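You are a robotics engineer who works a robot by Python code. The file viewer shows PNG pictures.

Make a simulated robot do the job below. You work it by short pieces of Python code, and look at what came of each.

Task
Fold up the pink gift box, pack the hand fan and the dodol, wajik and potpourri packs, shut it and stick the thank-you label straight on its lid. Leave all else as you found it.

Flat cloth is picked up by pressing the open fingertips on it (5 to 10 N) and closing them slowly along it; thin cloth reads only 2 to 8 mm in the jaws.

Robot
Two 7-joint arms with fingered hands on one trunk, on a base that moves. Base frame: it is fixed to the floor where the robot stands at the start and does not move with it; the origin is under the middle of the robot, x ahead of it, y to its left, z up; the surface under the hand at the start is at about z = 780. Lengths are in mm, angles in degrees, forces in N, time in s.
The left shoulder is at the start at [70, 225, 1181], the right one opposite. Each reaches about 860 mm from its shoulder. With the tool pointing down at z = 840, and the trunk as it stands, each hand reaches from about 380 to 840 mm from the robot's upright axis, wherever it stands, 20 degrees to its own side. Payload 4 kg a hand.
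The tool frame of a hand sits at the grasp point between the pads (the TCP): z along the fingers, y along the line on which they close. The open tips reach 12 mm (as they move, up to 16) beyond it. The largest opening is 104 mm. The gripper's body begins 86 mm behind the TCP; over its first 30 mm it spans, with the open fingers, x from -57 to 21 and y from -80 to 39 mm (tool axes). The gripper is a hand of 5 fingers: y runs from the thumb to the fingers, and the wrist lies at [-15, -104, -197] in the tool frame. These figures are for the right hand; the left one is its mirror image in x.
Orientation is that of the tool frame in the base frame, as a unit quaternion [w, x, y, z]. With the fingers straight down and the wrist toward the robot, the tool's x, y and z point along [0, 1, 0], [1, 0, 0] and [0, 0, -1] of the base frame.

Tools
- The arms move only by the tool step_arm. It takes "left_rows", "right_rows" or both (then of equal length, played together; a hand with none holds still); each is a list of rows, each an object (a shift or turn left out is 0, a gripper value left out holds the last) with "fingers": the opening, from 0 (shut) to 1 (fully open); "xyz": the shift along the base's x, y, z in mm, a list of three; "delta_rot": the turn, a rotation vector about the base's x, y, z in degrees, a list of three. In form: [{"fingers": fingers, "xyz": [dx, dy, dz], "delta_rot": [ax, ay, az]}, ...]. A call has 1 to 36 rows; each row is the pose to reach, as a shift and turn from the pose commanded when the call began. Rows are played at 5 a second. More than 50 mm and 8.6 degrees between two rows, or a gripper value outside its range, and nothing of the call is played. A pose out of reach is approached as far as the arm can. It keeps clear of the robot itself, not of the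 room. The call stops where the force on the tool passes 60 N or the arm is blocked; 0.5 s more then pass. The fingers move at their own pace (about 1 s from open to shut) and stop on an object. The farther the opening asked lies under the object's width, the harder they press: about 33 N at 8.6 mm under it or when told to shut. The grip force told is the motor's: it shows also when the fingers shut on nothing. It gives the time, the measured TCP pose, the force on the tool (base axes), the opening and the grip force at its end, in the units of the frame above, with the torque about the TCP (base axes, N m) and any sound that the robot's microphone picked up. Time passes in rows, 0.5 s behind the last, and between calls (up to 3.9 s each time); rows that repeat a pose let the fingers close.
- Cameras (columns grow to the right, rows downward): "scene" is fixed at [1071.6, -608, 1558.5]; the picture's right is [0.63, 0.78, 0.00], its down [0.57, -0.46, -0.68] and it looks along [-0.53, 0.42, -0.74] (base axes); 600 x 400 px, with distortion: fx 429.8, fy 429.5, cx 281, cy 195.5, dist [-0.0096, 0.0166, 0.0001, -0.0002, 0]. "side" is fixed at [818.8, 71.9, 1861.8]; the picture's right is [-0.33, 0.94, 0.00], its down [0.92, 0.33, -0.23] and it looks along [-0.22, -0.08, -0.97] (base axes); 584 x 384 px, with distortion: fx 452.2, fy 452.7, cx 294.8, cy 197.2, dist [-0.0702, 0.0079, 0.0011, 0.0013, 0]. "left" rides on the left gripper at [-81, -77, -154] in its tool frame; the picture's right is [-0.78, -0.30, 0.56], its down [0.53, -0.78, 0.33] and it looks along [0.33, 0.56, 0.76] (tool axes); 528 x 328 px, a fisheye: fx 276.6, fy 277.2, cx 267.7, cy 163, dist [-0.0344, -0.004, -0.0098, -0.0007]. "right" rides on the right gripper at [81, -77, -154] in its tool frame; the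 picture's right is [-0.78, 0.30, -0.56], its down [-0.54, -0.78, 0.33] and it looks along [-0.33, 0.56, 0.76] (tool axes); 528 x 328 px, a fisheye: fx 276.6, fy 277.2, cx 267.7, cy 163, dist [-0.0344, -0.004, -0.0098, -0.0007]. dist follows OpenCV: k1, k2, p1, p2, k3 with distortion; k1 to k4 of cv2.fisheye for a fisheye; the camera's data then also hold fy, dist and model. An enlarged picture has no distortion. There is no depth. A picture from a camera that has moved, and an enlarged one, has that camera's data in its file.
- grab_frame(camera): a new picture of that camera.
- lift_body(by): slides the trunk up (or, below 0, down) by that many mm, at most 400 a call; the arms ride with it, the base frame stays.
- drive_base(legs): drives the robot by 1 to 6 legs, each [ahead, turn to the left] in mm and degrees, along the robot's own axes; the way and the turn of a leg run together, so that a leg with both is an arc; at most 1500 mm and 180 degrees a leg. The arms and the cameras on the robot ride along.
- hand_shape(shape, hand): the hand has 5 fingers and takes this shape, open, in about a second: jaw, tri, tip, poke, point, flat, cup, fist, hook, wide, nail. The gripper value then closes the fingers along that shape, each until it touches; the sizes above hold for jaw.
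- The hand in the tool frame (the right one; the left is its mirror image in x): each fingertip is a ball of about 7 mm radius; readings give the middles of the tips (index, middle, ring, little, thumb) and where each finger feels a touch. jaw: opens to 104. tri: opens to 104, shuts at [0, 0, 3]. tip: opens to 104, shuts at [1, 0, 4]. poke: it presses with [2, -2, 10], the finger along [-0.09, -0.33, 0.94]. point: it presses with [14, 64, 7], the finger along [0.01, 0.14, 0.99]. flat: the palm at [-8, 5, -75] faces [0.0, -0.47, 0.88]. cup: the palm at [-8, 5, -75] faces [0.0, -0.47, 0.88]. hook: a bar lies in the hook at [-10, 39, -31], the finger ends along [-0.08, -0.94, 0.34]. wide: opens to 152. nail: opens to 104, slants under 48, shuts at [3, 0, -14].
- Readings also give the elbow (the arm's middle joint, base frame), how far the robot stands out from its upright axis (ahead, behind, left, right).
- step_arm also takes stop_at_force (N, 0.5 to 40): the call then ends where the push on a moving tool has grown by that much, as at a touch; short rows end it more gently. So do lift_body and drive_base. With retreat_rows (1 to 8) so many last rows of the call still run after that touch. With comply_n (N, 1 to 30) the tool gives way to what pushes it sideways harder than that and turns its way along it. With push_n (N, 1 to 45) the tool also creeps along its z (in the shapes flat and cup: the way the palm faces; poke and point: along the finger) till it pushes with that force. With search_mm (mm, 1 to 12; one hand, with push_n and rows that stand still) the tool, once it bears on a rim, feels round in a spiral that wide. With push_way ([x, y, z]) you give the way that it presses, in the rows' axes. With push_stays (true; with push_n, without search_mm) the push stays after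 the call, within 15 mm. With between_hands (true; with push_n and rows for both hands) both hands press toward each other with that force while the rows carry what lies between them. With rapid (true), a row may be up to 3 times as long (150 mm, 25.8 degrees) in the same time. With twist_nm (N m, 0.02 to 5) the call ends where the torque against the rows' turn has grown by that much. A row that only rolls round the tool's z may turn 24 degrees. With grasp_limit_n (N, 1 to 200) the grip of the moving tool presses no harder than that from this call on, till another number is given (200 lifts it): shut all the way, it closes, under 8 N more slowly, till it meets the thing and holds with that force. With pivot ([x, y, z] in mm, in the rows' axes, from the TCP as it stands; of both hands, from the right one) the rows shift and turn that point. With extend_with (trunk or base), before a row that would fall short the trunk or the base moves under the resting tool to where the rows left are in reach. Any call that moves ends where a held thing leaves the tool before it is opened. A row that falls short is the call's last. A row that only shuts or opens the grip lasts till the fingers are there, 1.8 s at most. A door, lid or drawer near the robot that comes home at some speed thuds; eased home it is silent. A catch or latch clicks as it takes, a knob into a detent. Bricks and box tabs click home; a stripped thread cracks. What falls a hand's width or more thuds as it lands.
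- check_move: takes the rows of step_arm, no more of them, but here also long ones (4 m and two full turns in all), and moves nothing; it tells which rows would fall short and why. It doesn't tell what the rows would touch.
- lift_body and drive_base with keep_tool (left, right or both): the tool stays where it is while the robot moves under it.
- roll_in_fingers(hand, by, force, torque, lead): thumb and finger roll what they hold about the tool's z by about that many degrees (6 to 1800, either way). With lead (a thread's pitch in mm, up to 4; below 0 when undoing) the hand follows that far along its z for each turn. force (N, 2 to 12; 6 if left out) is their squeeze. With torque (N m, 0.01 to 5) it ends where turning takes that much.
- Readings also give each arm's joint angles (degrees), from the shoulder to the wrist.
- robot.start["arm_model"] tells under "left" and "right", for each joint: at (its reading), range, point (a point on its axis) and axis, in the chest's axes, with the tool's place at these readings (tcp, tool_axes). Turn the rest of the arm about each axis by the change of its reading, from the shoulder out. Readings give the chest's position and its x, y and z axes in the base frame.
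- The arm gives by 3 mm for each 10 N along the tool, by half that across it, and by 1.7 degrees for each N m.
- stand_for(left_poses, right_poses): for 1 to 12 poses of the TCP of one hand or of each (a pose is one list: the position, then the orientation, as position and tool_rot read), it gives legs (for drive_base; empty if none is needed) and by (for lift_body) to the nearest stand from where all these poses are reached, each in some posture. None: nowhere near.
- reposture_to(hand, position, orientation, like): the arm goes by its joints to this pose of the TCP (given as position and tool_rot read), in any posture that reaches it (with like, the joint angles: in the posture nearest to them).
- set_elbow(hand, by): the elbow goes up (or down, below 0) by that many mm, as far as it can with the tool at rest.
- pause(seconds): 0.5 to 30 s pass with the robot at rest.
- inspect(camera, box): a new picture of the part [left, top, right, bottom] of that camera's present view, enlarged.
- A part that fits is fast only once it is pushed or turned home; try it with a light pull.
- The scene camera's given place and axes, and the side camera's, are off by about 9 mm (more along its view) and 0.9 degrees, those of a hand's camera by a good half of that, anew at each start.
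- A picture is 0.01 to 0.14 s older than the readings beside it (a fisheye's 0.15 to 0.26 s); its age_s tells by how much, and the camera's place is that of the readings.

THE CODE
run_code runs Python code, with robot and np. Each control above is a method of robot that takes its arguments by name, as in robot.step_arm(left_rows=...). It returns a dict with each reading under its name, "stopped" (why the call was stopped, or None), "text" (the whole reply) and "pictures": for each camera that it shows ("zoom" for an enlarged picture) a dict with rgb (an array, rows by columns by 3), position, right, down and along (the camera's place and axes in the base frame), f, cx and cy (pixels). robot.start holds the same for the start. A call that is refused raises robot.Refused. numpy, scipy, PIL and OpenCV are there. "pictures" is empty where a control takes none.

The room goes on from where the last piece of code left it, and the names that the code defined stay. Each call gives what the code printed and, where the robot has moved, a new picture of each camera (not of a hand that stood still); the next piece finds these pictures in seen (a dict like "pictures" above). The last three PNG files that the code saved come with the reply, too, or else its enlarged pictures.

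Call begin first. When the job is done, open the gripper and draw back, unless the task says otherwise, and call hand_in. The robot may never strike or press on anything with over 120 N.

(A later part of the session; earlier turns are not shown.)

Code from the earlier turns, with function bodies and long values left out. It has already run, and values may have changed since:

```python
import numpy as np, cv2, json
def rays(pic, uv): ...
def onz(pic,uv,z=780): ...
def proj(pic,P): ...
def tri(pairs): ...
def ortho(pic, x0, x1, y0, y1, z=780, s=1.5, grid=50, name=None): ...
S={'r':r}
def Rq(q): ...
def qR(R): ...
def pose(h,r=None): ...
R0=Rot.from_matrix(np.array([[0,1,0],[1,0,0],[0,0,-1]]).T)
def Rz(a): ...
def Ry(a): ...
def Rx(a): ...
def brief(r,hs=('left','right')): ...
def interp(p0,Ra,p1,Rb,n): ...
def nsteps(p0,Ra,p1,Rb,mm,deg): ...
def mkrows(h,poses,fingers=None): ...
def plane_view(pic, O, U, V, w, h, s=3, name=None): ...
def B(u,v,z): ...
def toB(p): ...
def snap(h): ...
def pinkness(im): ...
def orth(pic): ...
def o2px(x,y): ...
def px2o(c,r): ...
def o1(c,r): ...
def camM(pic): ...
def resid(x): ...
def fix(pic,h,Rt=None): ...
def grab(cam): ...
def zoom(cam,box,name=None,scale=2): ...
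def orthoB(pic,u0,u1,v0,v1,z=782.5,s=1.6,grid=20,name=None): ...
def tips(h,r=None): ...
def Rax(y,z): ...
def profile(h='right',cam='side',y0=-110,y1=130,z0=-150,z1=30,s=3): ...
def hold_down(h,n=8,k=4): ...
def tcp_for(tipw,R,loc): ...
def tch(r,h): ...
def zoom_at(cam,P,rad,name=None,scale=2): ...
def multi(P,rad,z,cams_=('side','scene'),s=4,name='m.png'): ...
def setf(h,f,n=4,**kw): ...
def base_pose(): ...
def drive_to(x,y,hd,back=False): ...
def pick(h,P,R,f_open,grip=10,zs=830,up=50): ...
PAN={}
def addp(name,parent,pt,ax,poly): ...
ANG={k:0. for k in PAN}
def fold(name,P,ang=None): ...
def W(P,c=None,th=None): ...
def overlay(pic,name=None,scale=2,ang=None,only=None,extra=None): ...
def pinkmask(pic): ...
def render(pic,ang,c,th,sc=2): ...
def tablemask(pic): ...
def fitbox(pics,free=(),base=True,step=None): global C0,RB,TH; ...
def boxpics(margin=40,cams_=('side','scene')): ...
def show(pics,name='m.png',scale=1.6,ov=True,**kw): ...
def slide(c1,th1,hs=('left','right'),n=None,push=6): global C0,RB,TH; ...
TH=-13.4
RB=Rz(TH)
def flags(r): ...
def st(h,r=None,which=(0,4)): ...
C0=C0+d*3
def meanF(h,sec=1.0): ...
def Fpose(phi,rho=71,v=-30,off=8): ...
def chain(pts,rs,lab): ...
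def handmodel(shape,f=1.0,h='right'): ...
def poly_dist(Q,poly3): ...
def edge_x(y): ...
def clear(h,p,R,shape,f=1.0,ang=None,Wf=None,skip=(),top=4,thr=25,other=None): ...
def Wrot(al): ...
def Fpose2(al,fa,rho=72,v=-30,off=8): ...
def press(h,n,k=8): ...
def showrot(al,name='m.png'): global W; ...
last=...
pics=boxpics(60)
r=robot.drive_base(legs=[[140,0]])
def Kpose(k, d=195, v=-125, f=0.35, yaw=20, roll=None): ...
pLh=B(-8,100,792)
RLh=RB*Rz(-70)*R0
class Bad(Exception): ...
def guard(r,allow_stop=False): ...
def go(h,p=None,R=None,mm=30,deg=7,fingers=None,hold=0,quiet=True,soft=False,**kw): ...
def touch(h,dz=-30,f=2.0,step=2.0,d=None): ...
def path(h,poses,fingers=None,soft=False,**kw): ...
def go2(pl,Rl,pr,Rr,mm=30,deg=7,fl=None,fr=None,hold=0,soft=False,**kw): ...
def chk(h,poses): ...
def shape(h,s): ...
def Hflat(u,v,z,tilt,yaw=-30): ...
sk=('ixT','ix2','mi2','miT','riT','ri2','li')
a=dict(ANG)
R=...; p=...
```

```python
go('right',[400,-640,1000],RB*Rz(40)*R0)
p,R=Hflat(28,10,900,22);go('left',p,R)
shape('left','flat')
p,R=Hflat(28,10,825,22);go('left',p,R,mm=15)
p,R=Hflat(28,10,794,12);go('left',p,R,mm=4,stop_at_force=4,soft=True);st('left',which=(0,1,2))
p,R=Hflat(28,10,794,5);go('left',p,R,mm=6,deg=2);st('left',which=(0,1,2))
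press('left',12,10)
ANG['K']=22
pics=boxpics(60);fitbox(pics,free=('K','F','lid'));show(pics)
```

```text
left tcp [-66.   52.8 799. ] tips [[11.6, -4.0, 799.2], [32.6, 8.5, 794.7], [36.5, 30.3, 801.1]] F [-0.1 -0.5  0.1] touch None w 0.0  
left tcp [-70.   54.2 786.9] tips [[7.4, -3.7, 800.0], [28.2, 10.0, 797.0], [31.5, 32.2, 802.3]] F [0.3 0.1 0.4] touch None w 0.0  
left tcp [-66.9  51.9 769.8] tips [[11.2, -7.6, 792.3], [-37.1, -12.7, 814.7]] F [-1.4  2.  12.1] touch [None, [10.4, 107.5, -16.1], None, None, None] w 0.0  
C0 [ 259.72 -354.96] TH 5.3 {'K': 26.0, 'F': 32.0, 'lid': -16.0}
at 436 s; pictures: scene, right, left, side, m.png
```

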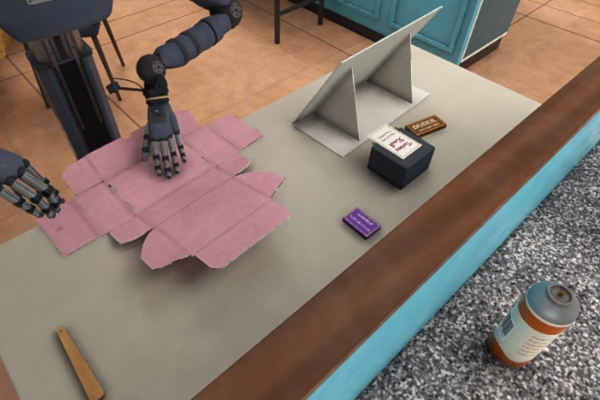

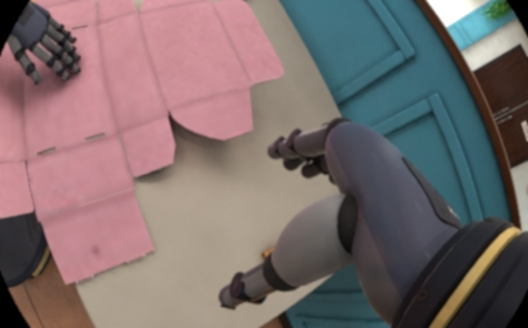

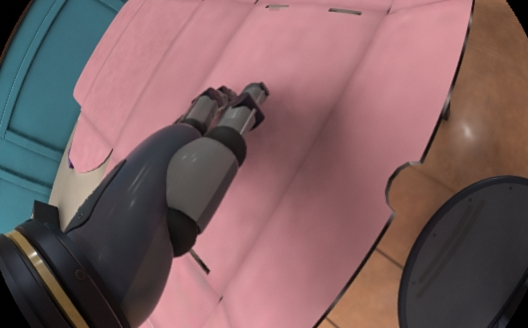

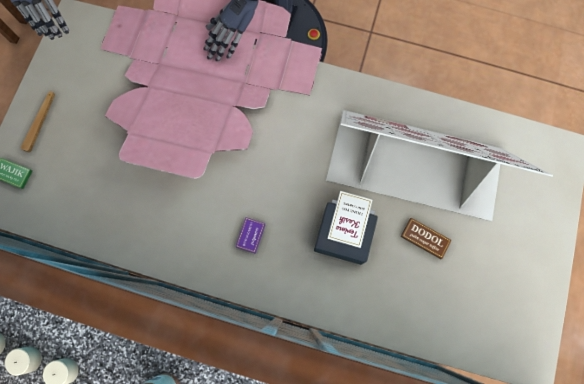

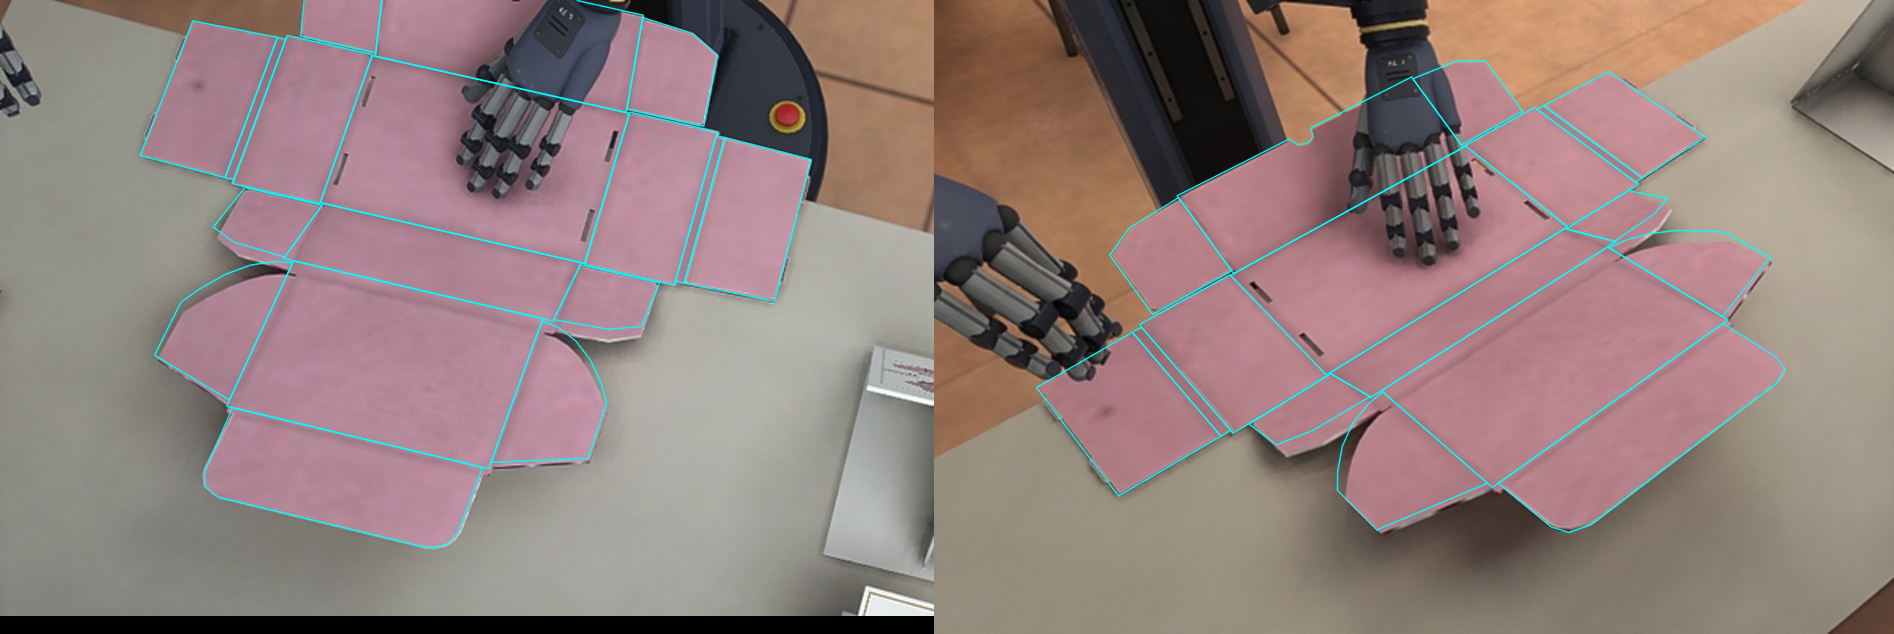

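```python
def fitbox(pics,free=(),base=True):
    global C0,TH,RB
    ws=[]
    for p in pics:
        pm=pinkmask(p).astype(np.float32);ws.append(cv2.GaussianBlur(tablemask(p)*(1-pm)-pm,(0,0),0.7))
    free=list(free);nb=3 if base else 0
    x0=np.array(([C0[0],C0[1],TH] if base else [])+[ANG[k] for k in free],float)
    def un(x):
        a=dict(ANG);a.update(zip(free,x[nb:]));return (a,x[:2],x[2]) if base else (a,C0,TH)
    def f(x):
        a,c,th=un(x);return sum(float((render(p,a,c,th)*w).sum()) for p,w in zip(pics,ws))
    dirs=list(np.diag(([4,4,1.5] if base else [])+[8.]*len(free)))
    for i,k in enumerate(free):
        par=PAN[k]['parent']
        if par in free:
            for g in(1.0,1.5):
                d=np.zeros(len(x0));d[nb+free.index(par)]=6;d[nb+i]=-6*g;dirs.append(d)
    x=x0;fx=f(x)
    for lv in(1.5,.7,.3,.12,.06):
        for it in range(8):
            imp=False
            for d in dirs:
                for sg in(1,-1):
                    while True:
                        y=x+sg*d*lv;fy=f(y)
                        if fy<fx: x,fx,imp=y,fy,True
                        else: break
            if not imp: break
    a,c,th=un(x);ANG.update(a);C0=np.array([c[0],c[1],0.]);TH=float(th);RB=Rz(TH)
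    print('C0',C0[:2],'TH %.1f'%TH,{k:round(float(ANG[k]),1) for k in free})
ANG['K']=16;ANG['lid']=-2;ANG['F']=27
fitbox(pics,free=('K','F','lid'));show(pics)
def Kpose(k,d=195,v=-125,f=0.35,yaw=0,roll=None,pitch=0):
    a=np.radians(k);rad=np.array([np.cos(a),0,np.sin(a)]);nout=np.array([np.sin(a),0,-np.cos(a)])
    b=np.radians(k if roll is None else roll);y=np.array([np.sin(b),0,-np.cos(b)]);x=np.array([np.cos(b),0,np.sin(b)])
    z=np.array([0,1.,0])*np.cos(np.radians(yaw))+x*np.sin(np.radians(yaw))
    R=RB*Rax(y,z)*Rx(-pitch)
    tip=W(np.array([77,v,0])+rad*d+nout*8.5)
    return tcp_for(tip,R,[-11,7+52*f,4]),R
for d,v in((190,-130),(270,-85)):
  for pitch in(0,20):
    p,R=Kpose(12,d,v,f=.5,pitch=pitch);print(d,pitch,clear('right',p,R,'jaw',.5),chk('right',[(p,R)]))
```

```text
C0 [ 258.12 -354.96] TH 5.3 {'K': 15.3, 'F': 29.4, 'lid': -0.6}
190 0 [(7, 'table', 'mi1'), (9, 'dR', 'li0'), (19, 'lid', 'miT')] right hand would fall short: row 1 (row 1: joint 4 at its end (1 is at the shoulder); short by 17.0 mm and 9.0 degrees; the last pose is in reach with the trunk moved by -150.0 mm; with extend_with the robot looks for a place from which the rows are in reach)
190 20 [(-8, 'dR', 'li1'), (19, 'lid', 'ixT'), (19, 'table', 'mi2')] every row is in reach
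270 0 [(14, 'lid', 'liT'), (14, 'tuck', 'liT'), (17, 'dR', 'li2'), (23, 'table', 'mi1')] right hand would fall short: row 1 (row 1: the arm is stretched; short by 108.0 mm and 43.0 degrees; no clear posture reaches the last pose from here; it does with the base 100.0 mm ahead and 0.0 to the left and the trunk moved by -150.0; with extend_with the robot looks for a place from which the rows are in reach)
270 20 [(6, 'lid', 'li2'), (7, 'tuck', 'li2'), (9, 'dR', 'li1')] right hand would fall short: row 1 (row 1: the arm is stretched; short by 44.0 mm and 17.0 degrees; the last pose is in reach with the trunk moved by -150.0 mm; with extend_with the robot looks for a place from which the rows are in reach)
at 436 s; pictures: scene, side, m.png
```

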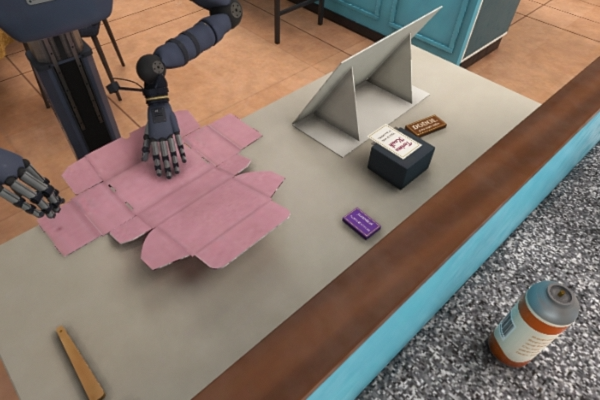

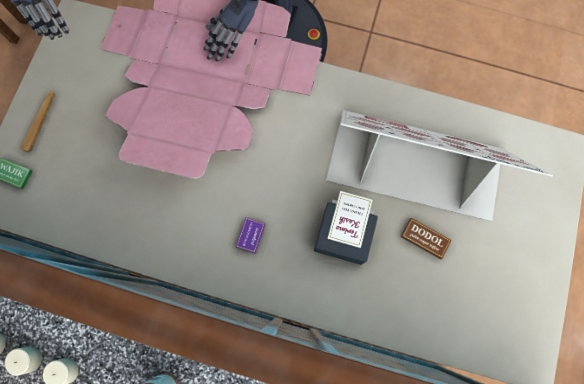

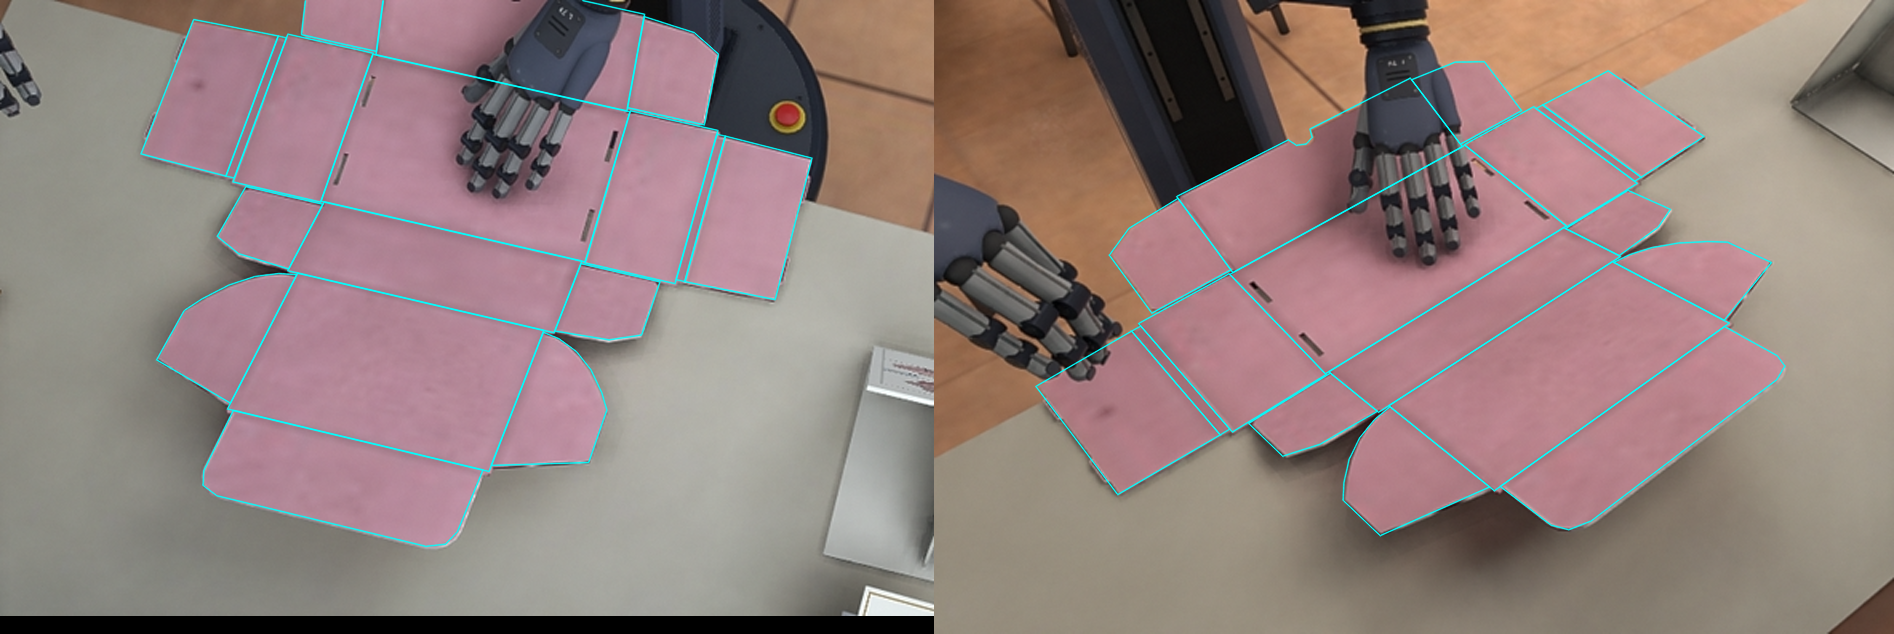

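```python
for d,v in((190,-135),(190,-150)):
 for yaw in(0,15,30):
  for pitch in(0,8,15):
    p,R=Kpose(11,d,v,f=.5,pitch=pitch,yaw=yaw,roll=15);print(d,v,yaw,pitch,clear('right',p,R,'jaw',.5),chk('right',[(p,R)])[:100])
```

```text
190 -135 0 0 [(3, 'table', 'ri1'), (13, 'dR', 'ixT'), (25, 'lid', 'ixT')] right hand would fall short: row 1 (row 1: joint 4 at its end (1 is at the shoulder); short by 12.0 
190 -135 0 8 [(8, 'dR', 'li0'), (9, 'table', 'ri1'), (24, 'lid', 'ixT')] every row is in reach
190 -135 0 15 [(2, 'dR', 'li1'), (13, 'table', 'ri2'), (24, 'lid', 'ixT')] every row is in reach
190 -135 15 0 [(0, 'table', 'ri1'), (13, 'dR', 'ixT'), (25, 'lid', 'riT')] every row is in reach
190 -135 15 8 [(5, 'dR', 'li0'), (6, 'table', 'ri1'), (25, 'lid', 'riT')] every row is in reach
190 -135 15 15 [(-2, 'dR', 'li0'), (11, 'table', 'ri1'), (24, 'lid', 'riT')] every row is in reach
190 -135 30 0 [(-2, 'table', 'ri1'), (11, 'dR', 'li0'), (22, 'lid', 'riT')] every row is in reach
190 -135 30 8 [(2, 'dR', 'li0'), (4, 'table', 'mi1'), (21, 'lid', 'riT')] every row is in reach
190 -135 30 15 [(-6, 'dR', 'li0'), (8, 'table', 'mi1'), (21, 'lid', 'riT')] every row is in reach
190 -150 0 0 [(3, 'table', 'ri1'), (13, 'dR', 'ixT')] right hand would fall short: row 1 (row 1: joint 4 at its end (1 is at the shoulder); short by 17.0 
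190 -150 0 8 [(9, 'table', 'ri1'), (12, 'dR', 'li2')] every row is in reach
190 -150 0 15 [(8, 'dR', 'li1'), (13, 'table', 'ri2')] every row is in reach
190 -150 15 0 [(0, 'table', 'ri1'), (13, 'dR', 'ixT')] every row is in reach
190 -150 15 8 [(6, 'table', 'ri1'), (10, 'dR', 'li1')] every row is in reach
190 -150 15 15 [(5, 'dR', 'li1'), (11, 'table', 'ri1')] every row is in reach
190 -150 30 0 [(-2, 'table', 'ri1'), (13, 'dR', 'ixT')] every row is in reach
190 -150 30 8 [(4, 'table', 'mi1'), (8, 'dR', 'li0')] every row is in reach
190 -150 30 15 [(2, 'dR', 'li1'), (8, 'table', 'mi1')] every row is in reach
at 436 s; pictures: scene, side
```

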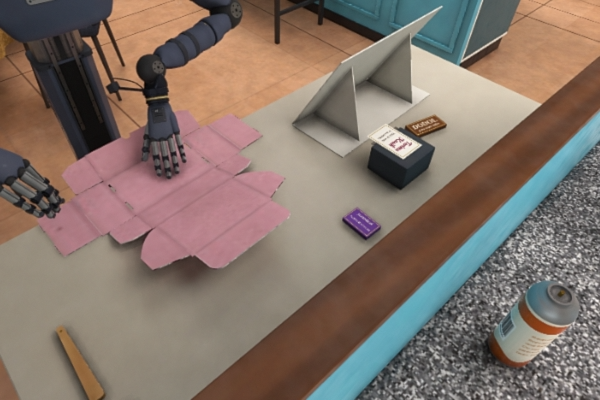

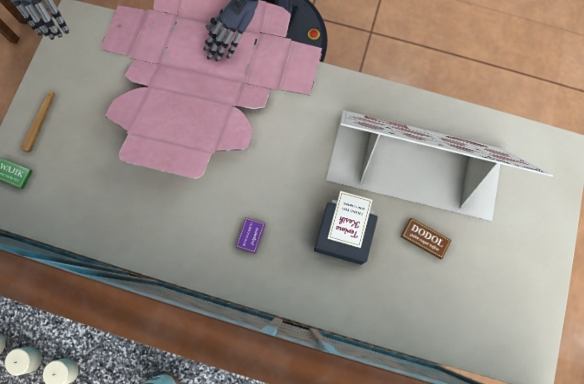

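```python
kw=dict(d=190,f=.5,pitch=10,yaw=10)
p,R=Kpose(11.5,v=-205,roll=15,**kw)
print(chk('right',interp(*pose('right'),p+[0,0,90],R,6)+[(p,R)]+[Kpose(k,v=-140,**kw) for k in(15,40,65,90,115)]))
print(clear('right',p,R,'jaw',.5))
go('right',p+[0,0,90],R,fingers=0.5,quiet=False)
go('right',p,R,mm=10,stop_at_force=4,quiet=False);st('right',which=(0,1,2,3,4))
show([grab('right'),zoom_at('scene',B(200,-180,820),170)],scale=1.6)
```

```text
every row is in reach
[(10, 'table', 'ri1'), (21, 'dR', 'miT')]
t 440.6 stopped=None
 right p=[542.5, -536.0, 936.7] q=[-0.65, 0.747, 0.053, 0.127] F=[0.5, -0.8, 0.1] M=[0.04, -0.02, 0.0] w=51.6 gf=0.1
   j=[48.3, 30.5, -41.2, 59.4, 90.9, -66.6, 92.8] el=[174.6, -769.0, 1067.5]
  * left_touch: [-, [10.1, 107.0, -16.0], -, -, -]
  * right joints allow a turn about the tool's z of: [30.0, -110.0]
t 444.6 stopped=None
 right p=[543.9, -532.2, 846.2] q=[-0.651, 0.748, 0.052, 0.122] F=[-0.3, 0.4, -0.1] M=[-0.02, -0.01, 0.01] w=51.6 gf=0.0
   j=[46.9, 22.2, -39.7, 40.4, 91.7, -63.6, 76.8] el=[183.7, -726.1, 1051.2]
  * left_touch: [-, [10.3, 106.5, -14.8], -, -, -]
  * right joints allow a turn about the tool's z of: [10.0, -80.0]
right tcp [ 268.1 -203.   846.2] tips [[281.4, -206.0, 815.4], [265.8, -202.9, 811.2], [249.3, -204.7, 808.3], [231.9, -213.0, 803.2], [261.1, -194.7, 878.2]] F [-0.3  0.4 -0.1] touch None w 51.6
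at 445 s; pictures: scene, right, left, side, m.png
```

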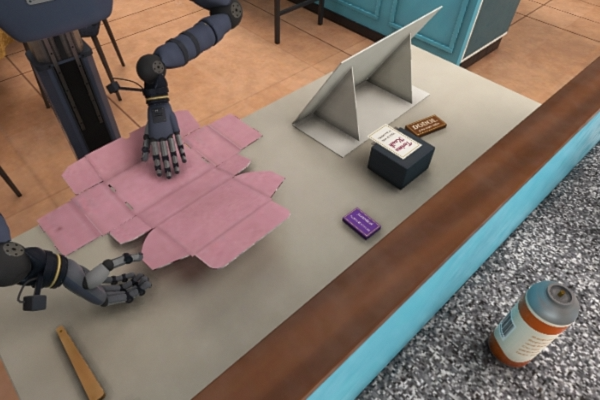

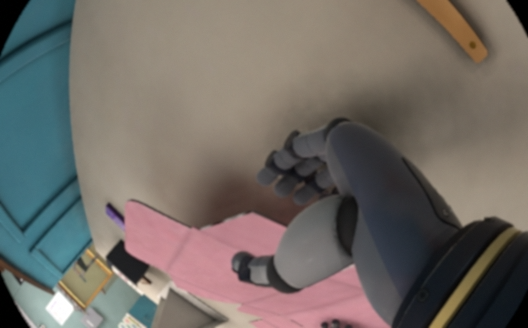

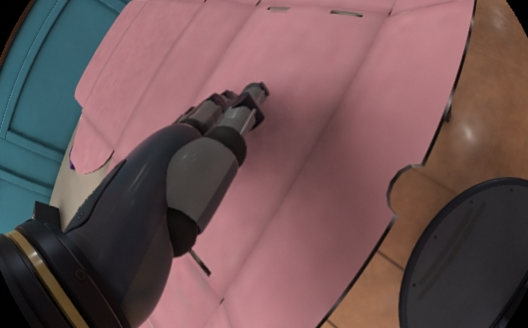

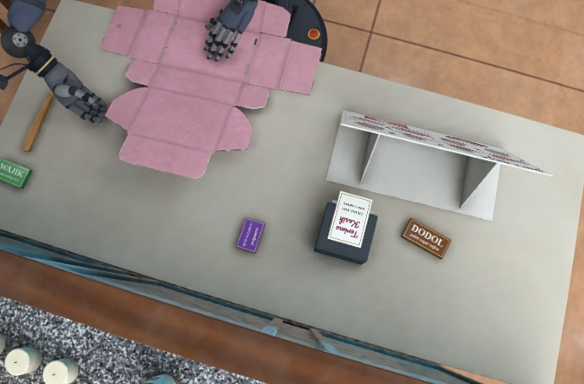

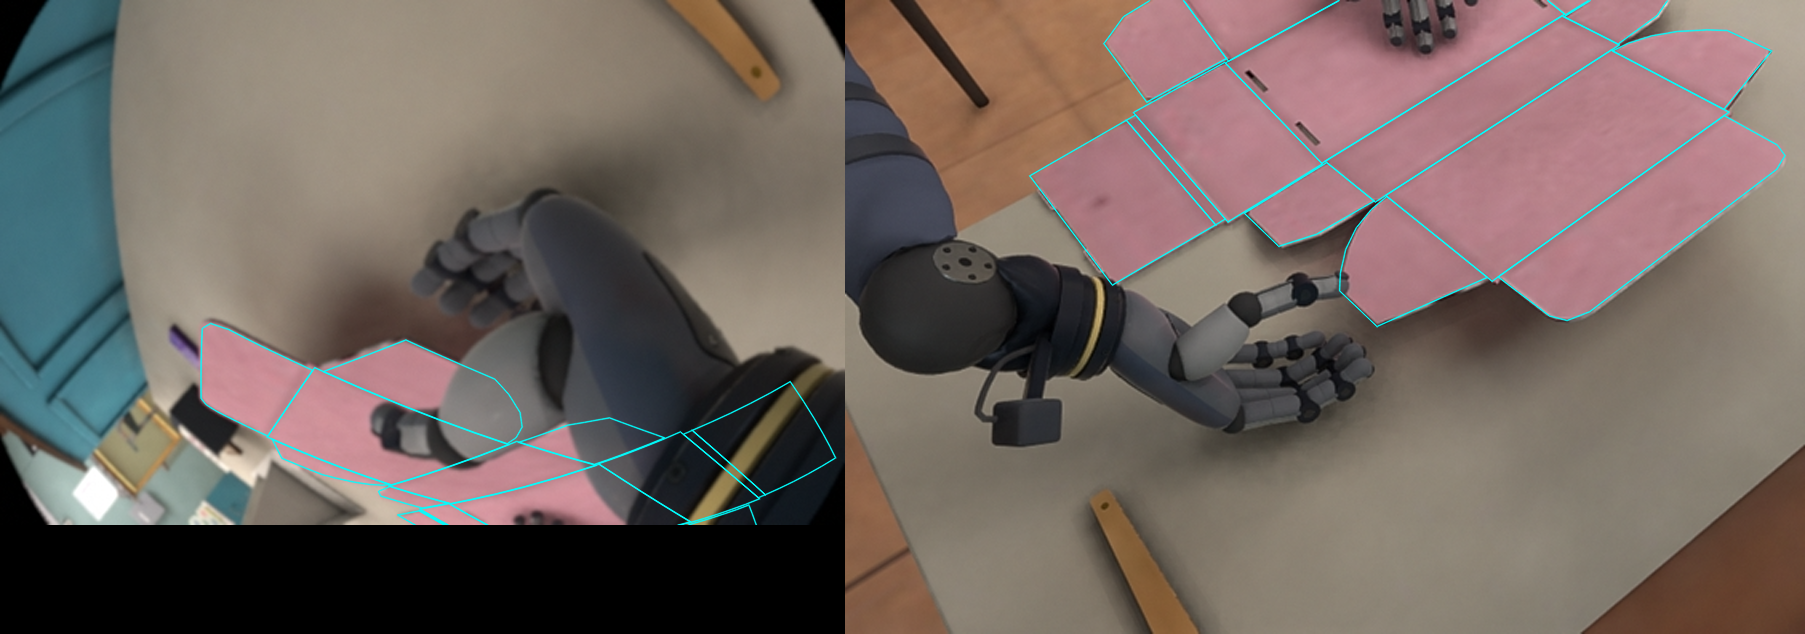

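```python
p,R=Kpose(11.5,v=-140,roll=15,**kw)
go('right',p,R,mm=8,stop_at_force=3);st('right')
def Kp(k,**o):
    t=min(1,max(0,(k-15)/20));q=dict(kw);q['pitch']=10*(1-t);q['yaw']=10*(1-t);q.update(o)
    return Kpose(k,v=-140+18*t,roll=max(15,k),**q)
last=12
for k in(25,45,60):
    path('right',[Kp(a) for a in np.linspace(last,k,8)]);last=k
    print(k,meanF('right',1),meanF('left',.5));st('right')
ANG['K']=55;ANG['lid']=5
pics=boxpics(60);fitbox(pics,free=('K','lid','dR'));show(pics)
```

```text
right tcp [ 266.3 -138.9  847.5] tips [[279.8, -142.1, 816.8], [259.1, -130.3, 879.4]] F [ 0.4  0.2 -0.6] touch None w 51.6  
25 [-0.14 -0.79 -0.76] [ 0.17  0.37 12.85]
right tcp [ 248.6 -136.   888.5] tips [[267.7, -135.7, 860.8], [234.9, -130.5, 918.9]] F [ 0.7 -1.2  0. ] touch [None, None, None, [-45.3, 26.0, -49.4], None] w 51.2  
45 [ 1.04  0.36 -1.24] [-0.23  0.81 12.09]
right tcp [ 200.5 -125.6  943.4] tips [[227.8, -122.0, 924.0], [176.5, -122.9, 967.1]] F [1.8 0.5 0. ] touch [None, [-10.9, 27.0, 3.9], [-28.3, 26.8, 1.0], [-48.5, 21.6, -57.7], None] w 51.9  
60 [ 1.54  0.08 -0.35] [ 0.23  0.82 12.66]
right tcp [ 159.4 -127.8  968.3] tips [[190.7, -124.1, 956.5], [130.2, -125.2, 985.1]] F [ 1.2 -0.  -1.1] touch [None, [-11.3, 27.0, 4.4], [-28.8, 27.4, 0.7], None, None] w 51.9  
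C0 [ 260.44 -354.96] TH 5.1 {'K': 56.2, 'lid': 7.2, 'dR': 133.6}
at 458 s; pictures: scene, right, side, m.png
```

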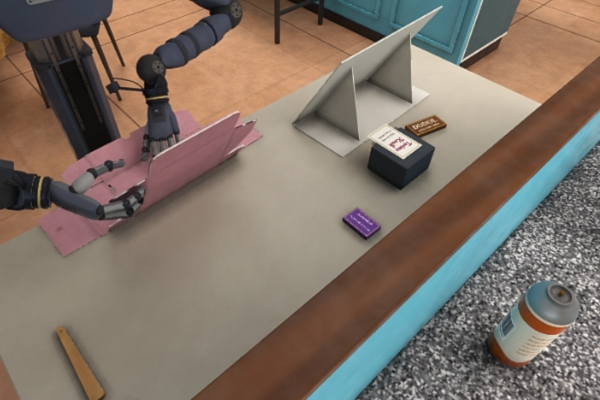

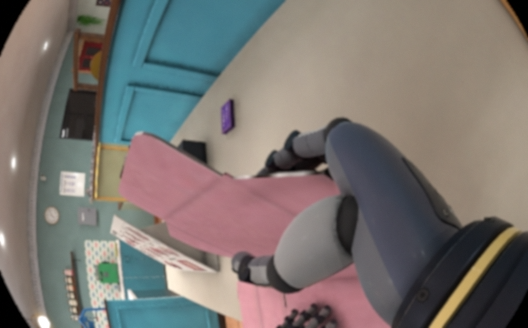

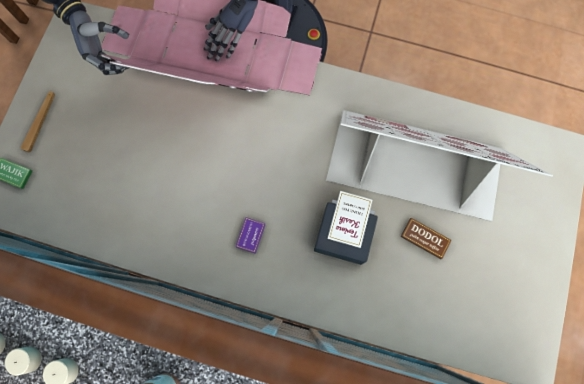

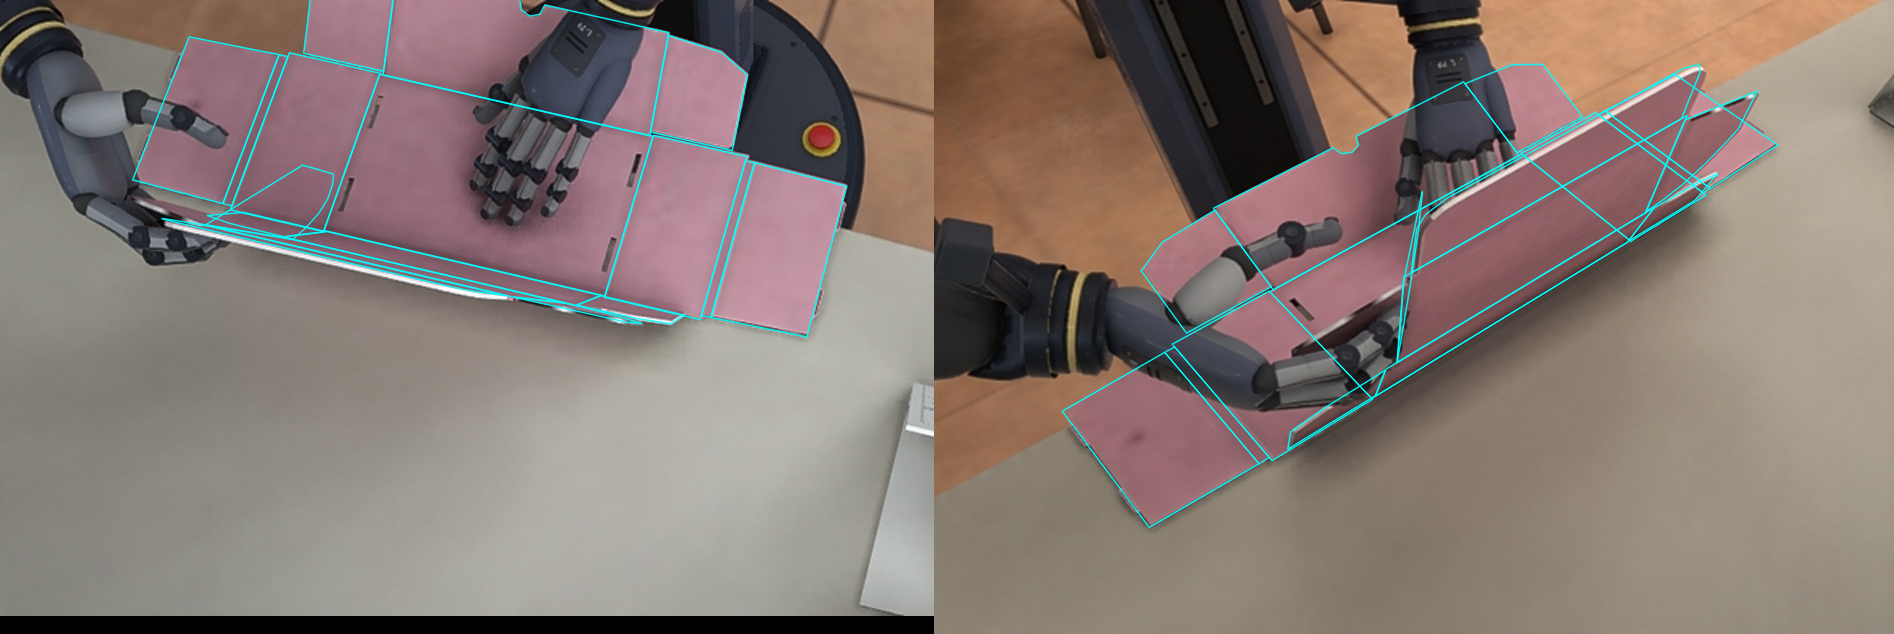

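```python
ANG['dR']=0
for k in(85,108):
    path('right',[Kp(a) for a in np.linspace(last,k,9)]);last=k
    print(k,meanF('right',1),meanF('left',.5));st('right')
ANG['K']=103;ANG['lid']=7
pics=boxpics(60);fitbox(pics,free=('K','lid'));show(pics,'m1.png')
for k in(95,85,72):
    path('right',[Kp(a) for a in np.linspace(last,k,5)]);last=k
    print(k,meanF('right',1),tch(S['r'],'right'))
ANG['K']=83;ANG['lid']=0
pics=boxpics(60);fitbox(pics,free=('K','lid'));show(pics)
```

```text
85 [ 1.61 -0.51 -0.37] [-0.3   0.56 12.52]
right tcp [  68.3 -122.4  985.2] tips [[101.6, -118.9, 987.7], [34.7, -119.5, 988.1]] F [ 0.9 -0.5  0.2] touch [None, [-11.8, 26.2, 3.8], None, [-47.8, 22.0, -60.8], None] w 52.1  
108 [ 0.98 -0.12  0.2 ] [ 0.27  0.53 12.65]
right tcp [  -7.1 -128.8  969.1] tips [[22.5, -125.3, 984.7], [-39.1, -126.1, 958.5]] F [ 1.2 -0.1  0.5] touch [None, [-10.8, 26.7, 4.0], None, [-48.2, 24.2, -56.1], None] w 52.1  
C0 [ 260.44 -354.72] TH 5.1 {'K': 104.9, 'lid': 5.1}
95 [ 0.52 -0.64 -0.01] [None, None, None, [-48.0, 21.7, -59.6], None]
85 [ 0.9  -0.54  0.17] [None, None, None, [-48.2, 22.4, -57.1], None]
72 [ 0.47 -0.26 -0.03] None
C0 [ 260.92 -354.  ] TH 5.1 {'K': 73.2, 'lid': -1.1}
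at 473 s; pictures: scene, right, side, m1.png, m.png
```

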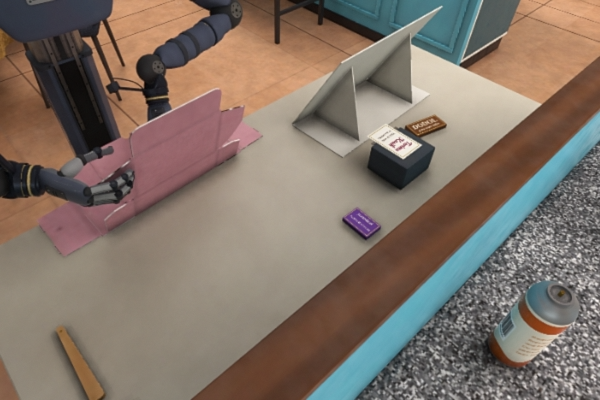

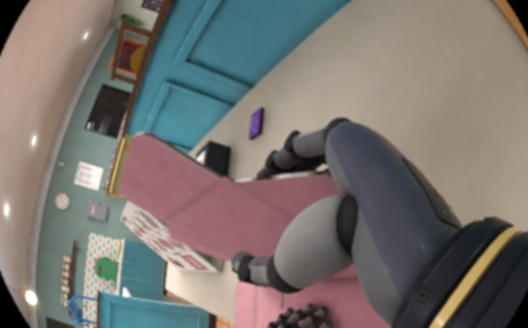

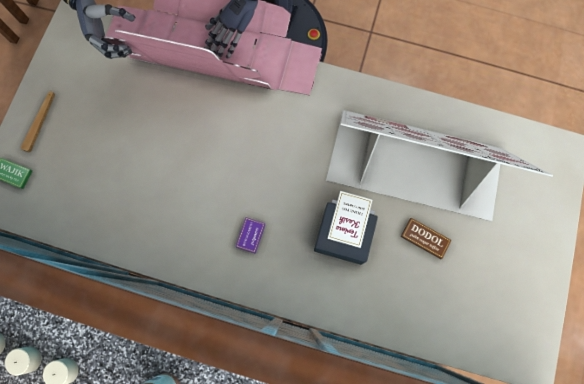

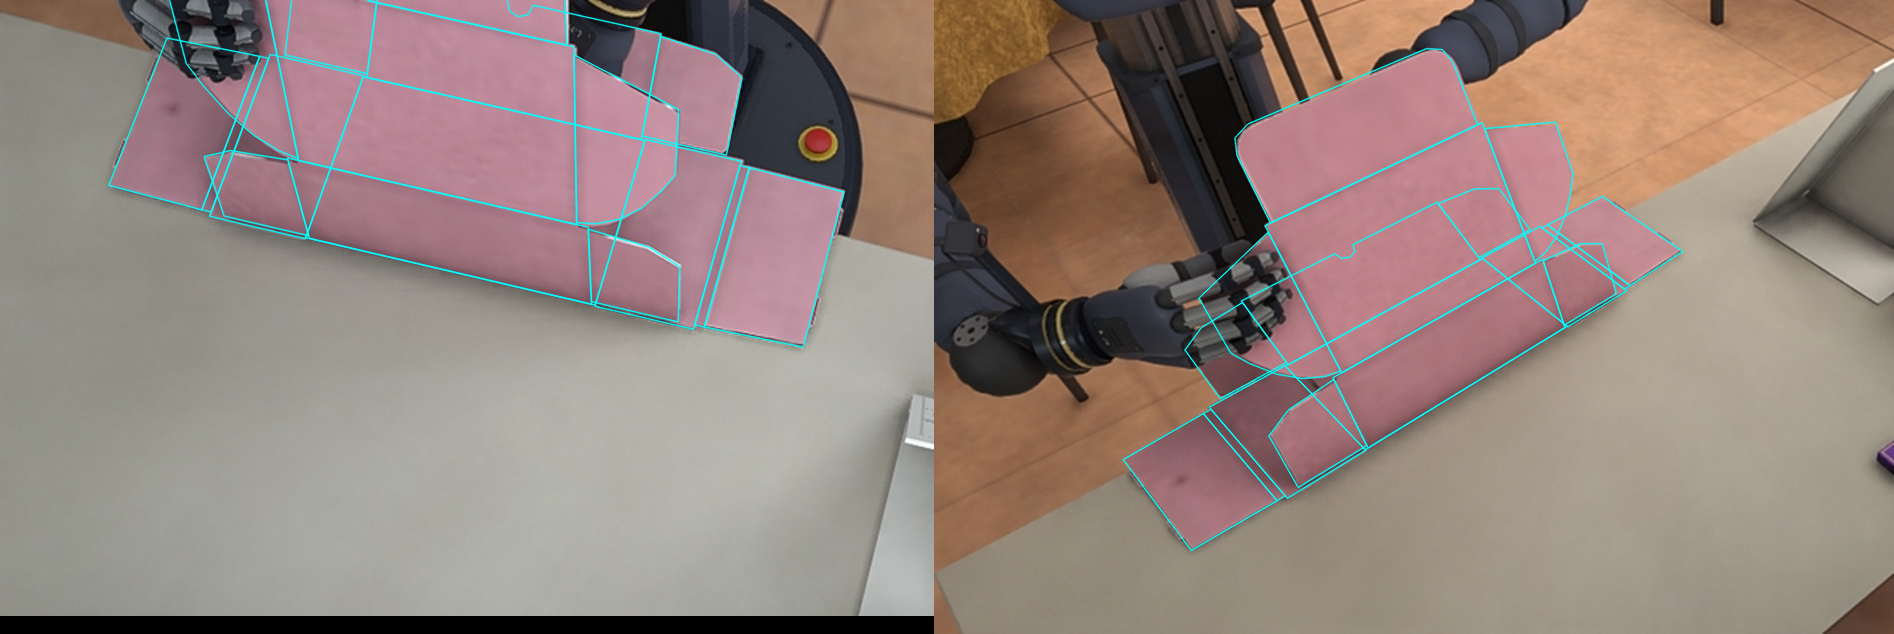

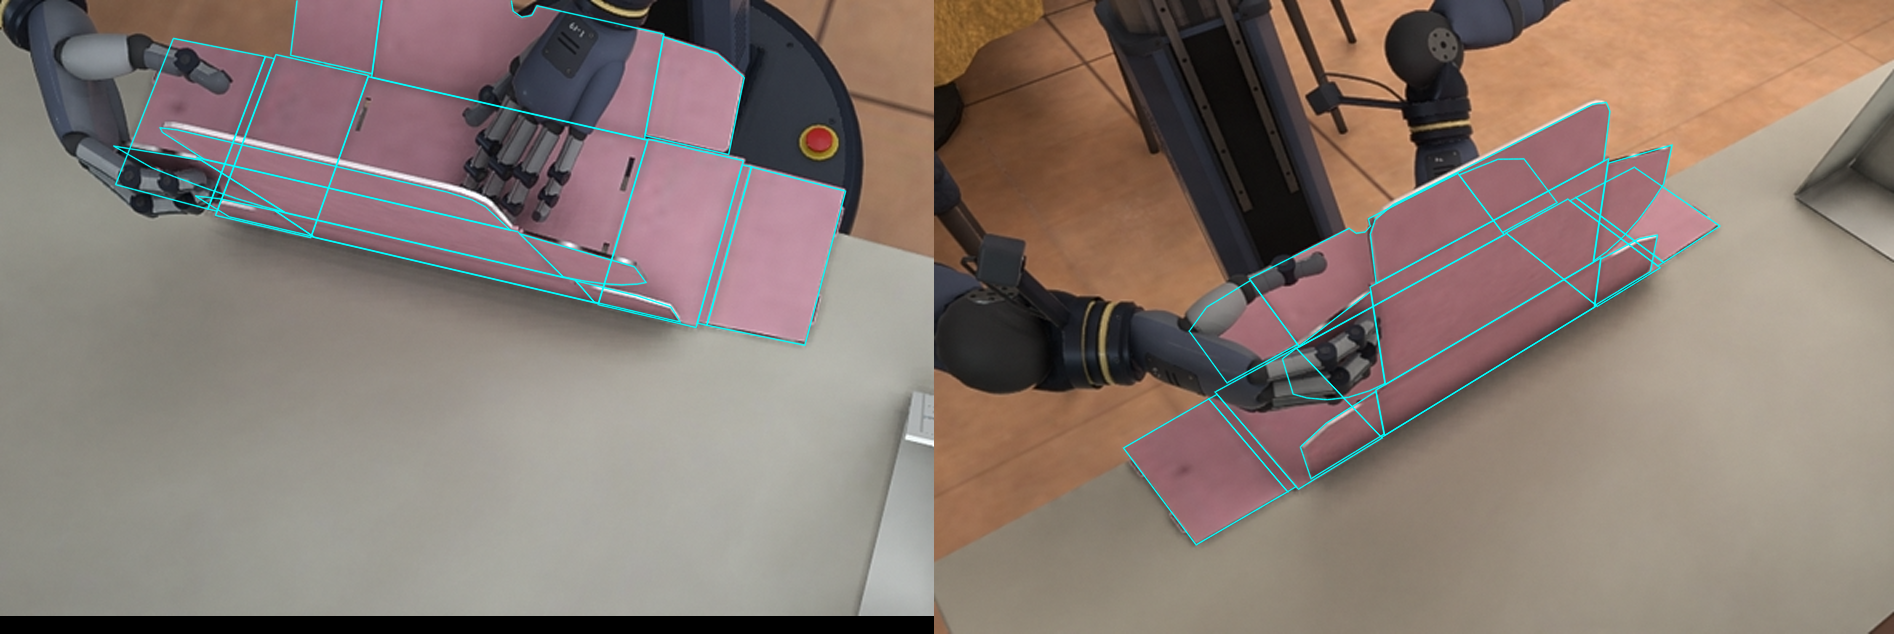

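```python
path('right',[Kp(a) for a in np.linspace(last,65,3)]);last=65
for t in(0.5,10):
    print(meanF('right',t),tch(S['r'],'right'));pics=boxpics(60);fitbox(pics,free=('K','lid'),base=False)
pl,Rl=pose('left');print(toB(S['r']['left_elbow']))
for k in(115,120,125,130):
    a=dict(ANG);a['K']=k;a['lid']=6;pr,Rr=Kp(k+4);print(k,clear('left',pl,Rl,'flat',1,a,skip=sk,thr=40,other=('right',pr,Rr,'jaw',.5)),clear('right',pr,Rr,'jaw',.5,a,skip=sk),chk('right',[Kp(90),(pr,Rr)]))
```

```text
[ 0.09  0.04 -0.04] None
C0 [ 260.92 -354.  ] TH 5.1 {'K': 68.7, 'lid': -2.2}
[-0.01 -0.03  0.04] None
C0 [ 260.92 -354.  ] TH 5.1 {'K': 68.7, 'lid': -2.2}
[-215.1  416.3  998.1]
115 [(11, 'base', 'mi1'), (14, 'table', 'mi1'), (38, 'K', 'ri1')] [(2, 'dR', 'ri0')] every row is in reach
120 [(11, 'base', 'mi1'), (14, 'table', 'mi1'), (34, 'K', 'ri1'), (36, 'tuck', 'wristT')] [(2, 'dR', 'ri0')] every row is in reach
125 [(11, 'base', 'mi1'), (11, 'tuck', 'wristT'), (14, 'table', 'mi1'), (26, 'lid', 'palmT')] [(2, 'dR', 'ri0')] every row is in reach
130 [(-14, 'tuck', 'wristT'), (11, 'base', 'mi1'), (11, 'lid', 'wrist0'), (14, 'table', 'mi1')] [(2, 'dR', 'ri0')] every row is in reach
at 485 s; pictures: scene, right, side, 572_zoom.png, 575_zoom.png, 577_zoom.png
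```

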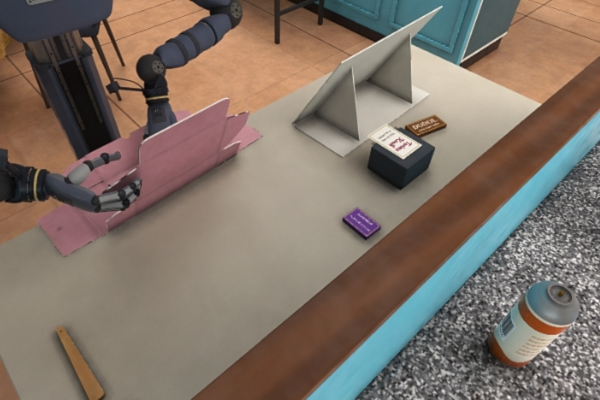

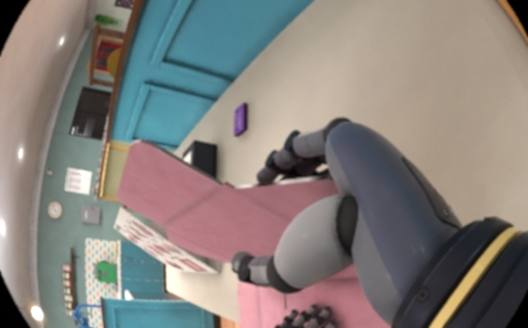

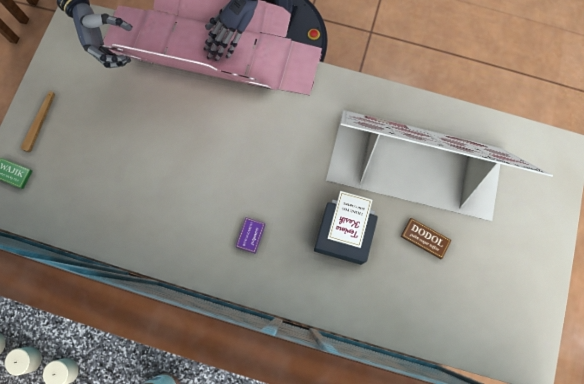

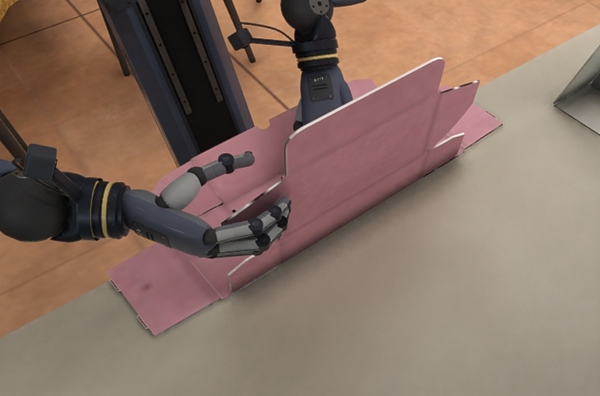

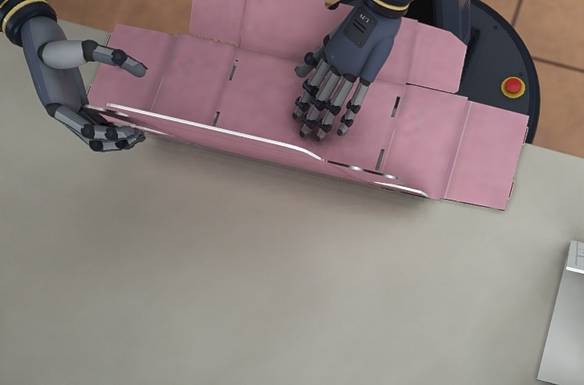

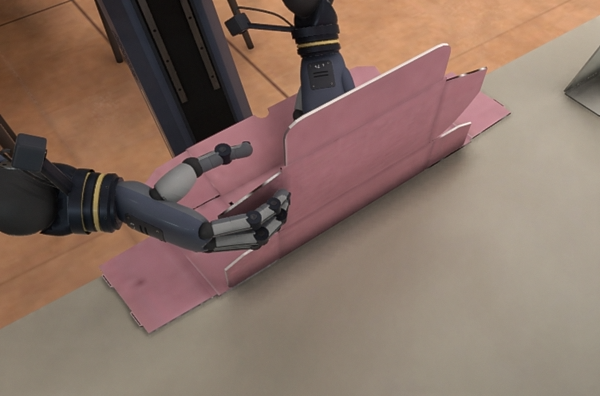

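```python
a=dict(ANG);a['K']=132;a['lid']=7
for tilt in(-5,-12):
  for u in(28,12):
    p,R=Hflat(u,10,787,tilt);pr,Rr=Kp(136);print(tilt,u,clear('left',p,R,'flat',1,a,skip=sk,thr=40,other=('right',pr,Rr,'jaw',.5)),chk('left',[(p,R)]))
print(chk('right',[Kp(90),Kp(120),Kp(138)]))
```

```text
-5 28 [(4, 'tuck', 'wristT'), (12, 'base', 'mi1'), (15, 'table', 'mi1'), (19, 'lid', 'palmT')] every row is in reach
-5 12 [(12, 'base', 'mi1'), (14, 'tuck', 'wristT'), (15, 'table', 'mi1'), (23, 'F', 'th1')] every row is in reach
-12 28 [(9, 'base', 'mi1'), (12, 'table', 'mi1'), (15, 'F', 'wrist0'), (16, 'eFL', 'wrist0')] every row is in reach
-12 12 [(8, 'F', 'th0'), (9, 'base', 'mi1'), (12, 'table', 'mi1'), (15, 'eFL', 'wrist0')] every row is in reach
every row is in reach
at 485 s; pictures: scene, side
```

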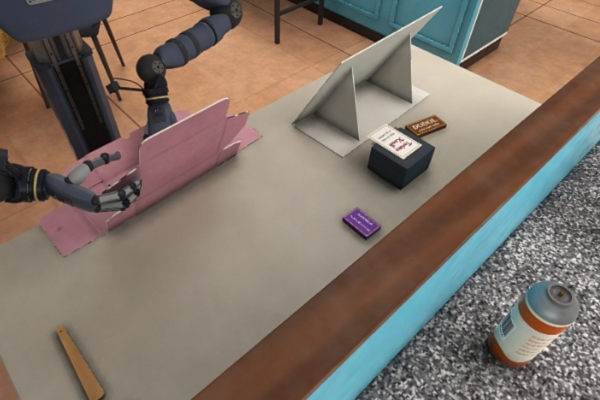

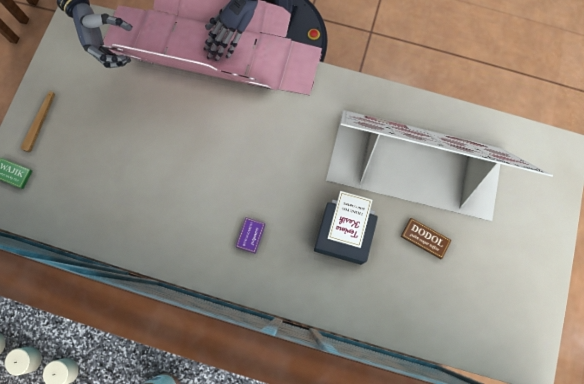

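```python
go('left',pose('left')[0]+[0,0,22],mm=8)
p,R=Hflat(15,10,797,-6);go('left',p,R,mm=10,deg=3)
press('left',12,10)
path('right',[Kp(a) for a in np.linspace(last,122,20)]);last=122
for t in(1,5,10): print(meanF('right',t))
ANG['K']=118;ANG['lid']=6
pics=boxpics(60);fitbox(pics,free=('K','lid'));show(pics,'m1.png')
path('right',[Kp(a) for a in np.linspace(last,72,16)]);last=72
ANG['K']=83;ANG['lid']=0;print(meanF('right',1),tch(S['r'],'right'))
pics=boxpics(60);fitbox(pics,free=('K','lid'));show(pics)
```

```text
left tcp [-78.   47.6 749.9] tips [[-4.1, -9.1, 787.7], [-55.6, -12.3, 804.6]] F [-1.4  2.1 11.9] touch [[-11.7, 96.3, -18.4], [11.0, 107.5, -18.0], [33.5, 96.8, -19.0], None, None] w 0.1  
[ 0.65 -0.19  0.85]
[ 0.67 -0.56  0.55]
[ 0.63 -0.26  0.34]
C0 [ 258.84 -353.28] TH 5.1 {'K': 119.7, 'lid': 4.4}
[-0.38  0.12 -0.07] None
C0 [ 259.08 -354.  ] TH 5.1 {'K': 88.6, 'lid': -5.0}
at 519 s; pictures: scene, right, left, side, m1.png, m.png
```

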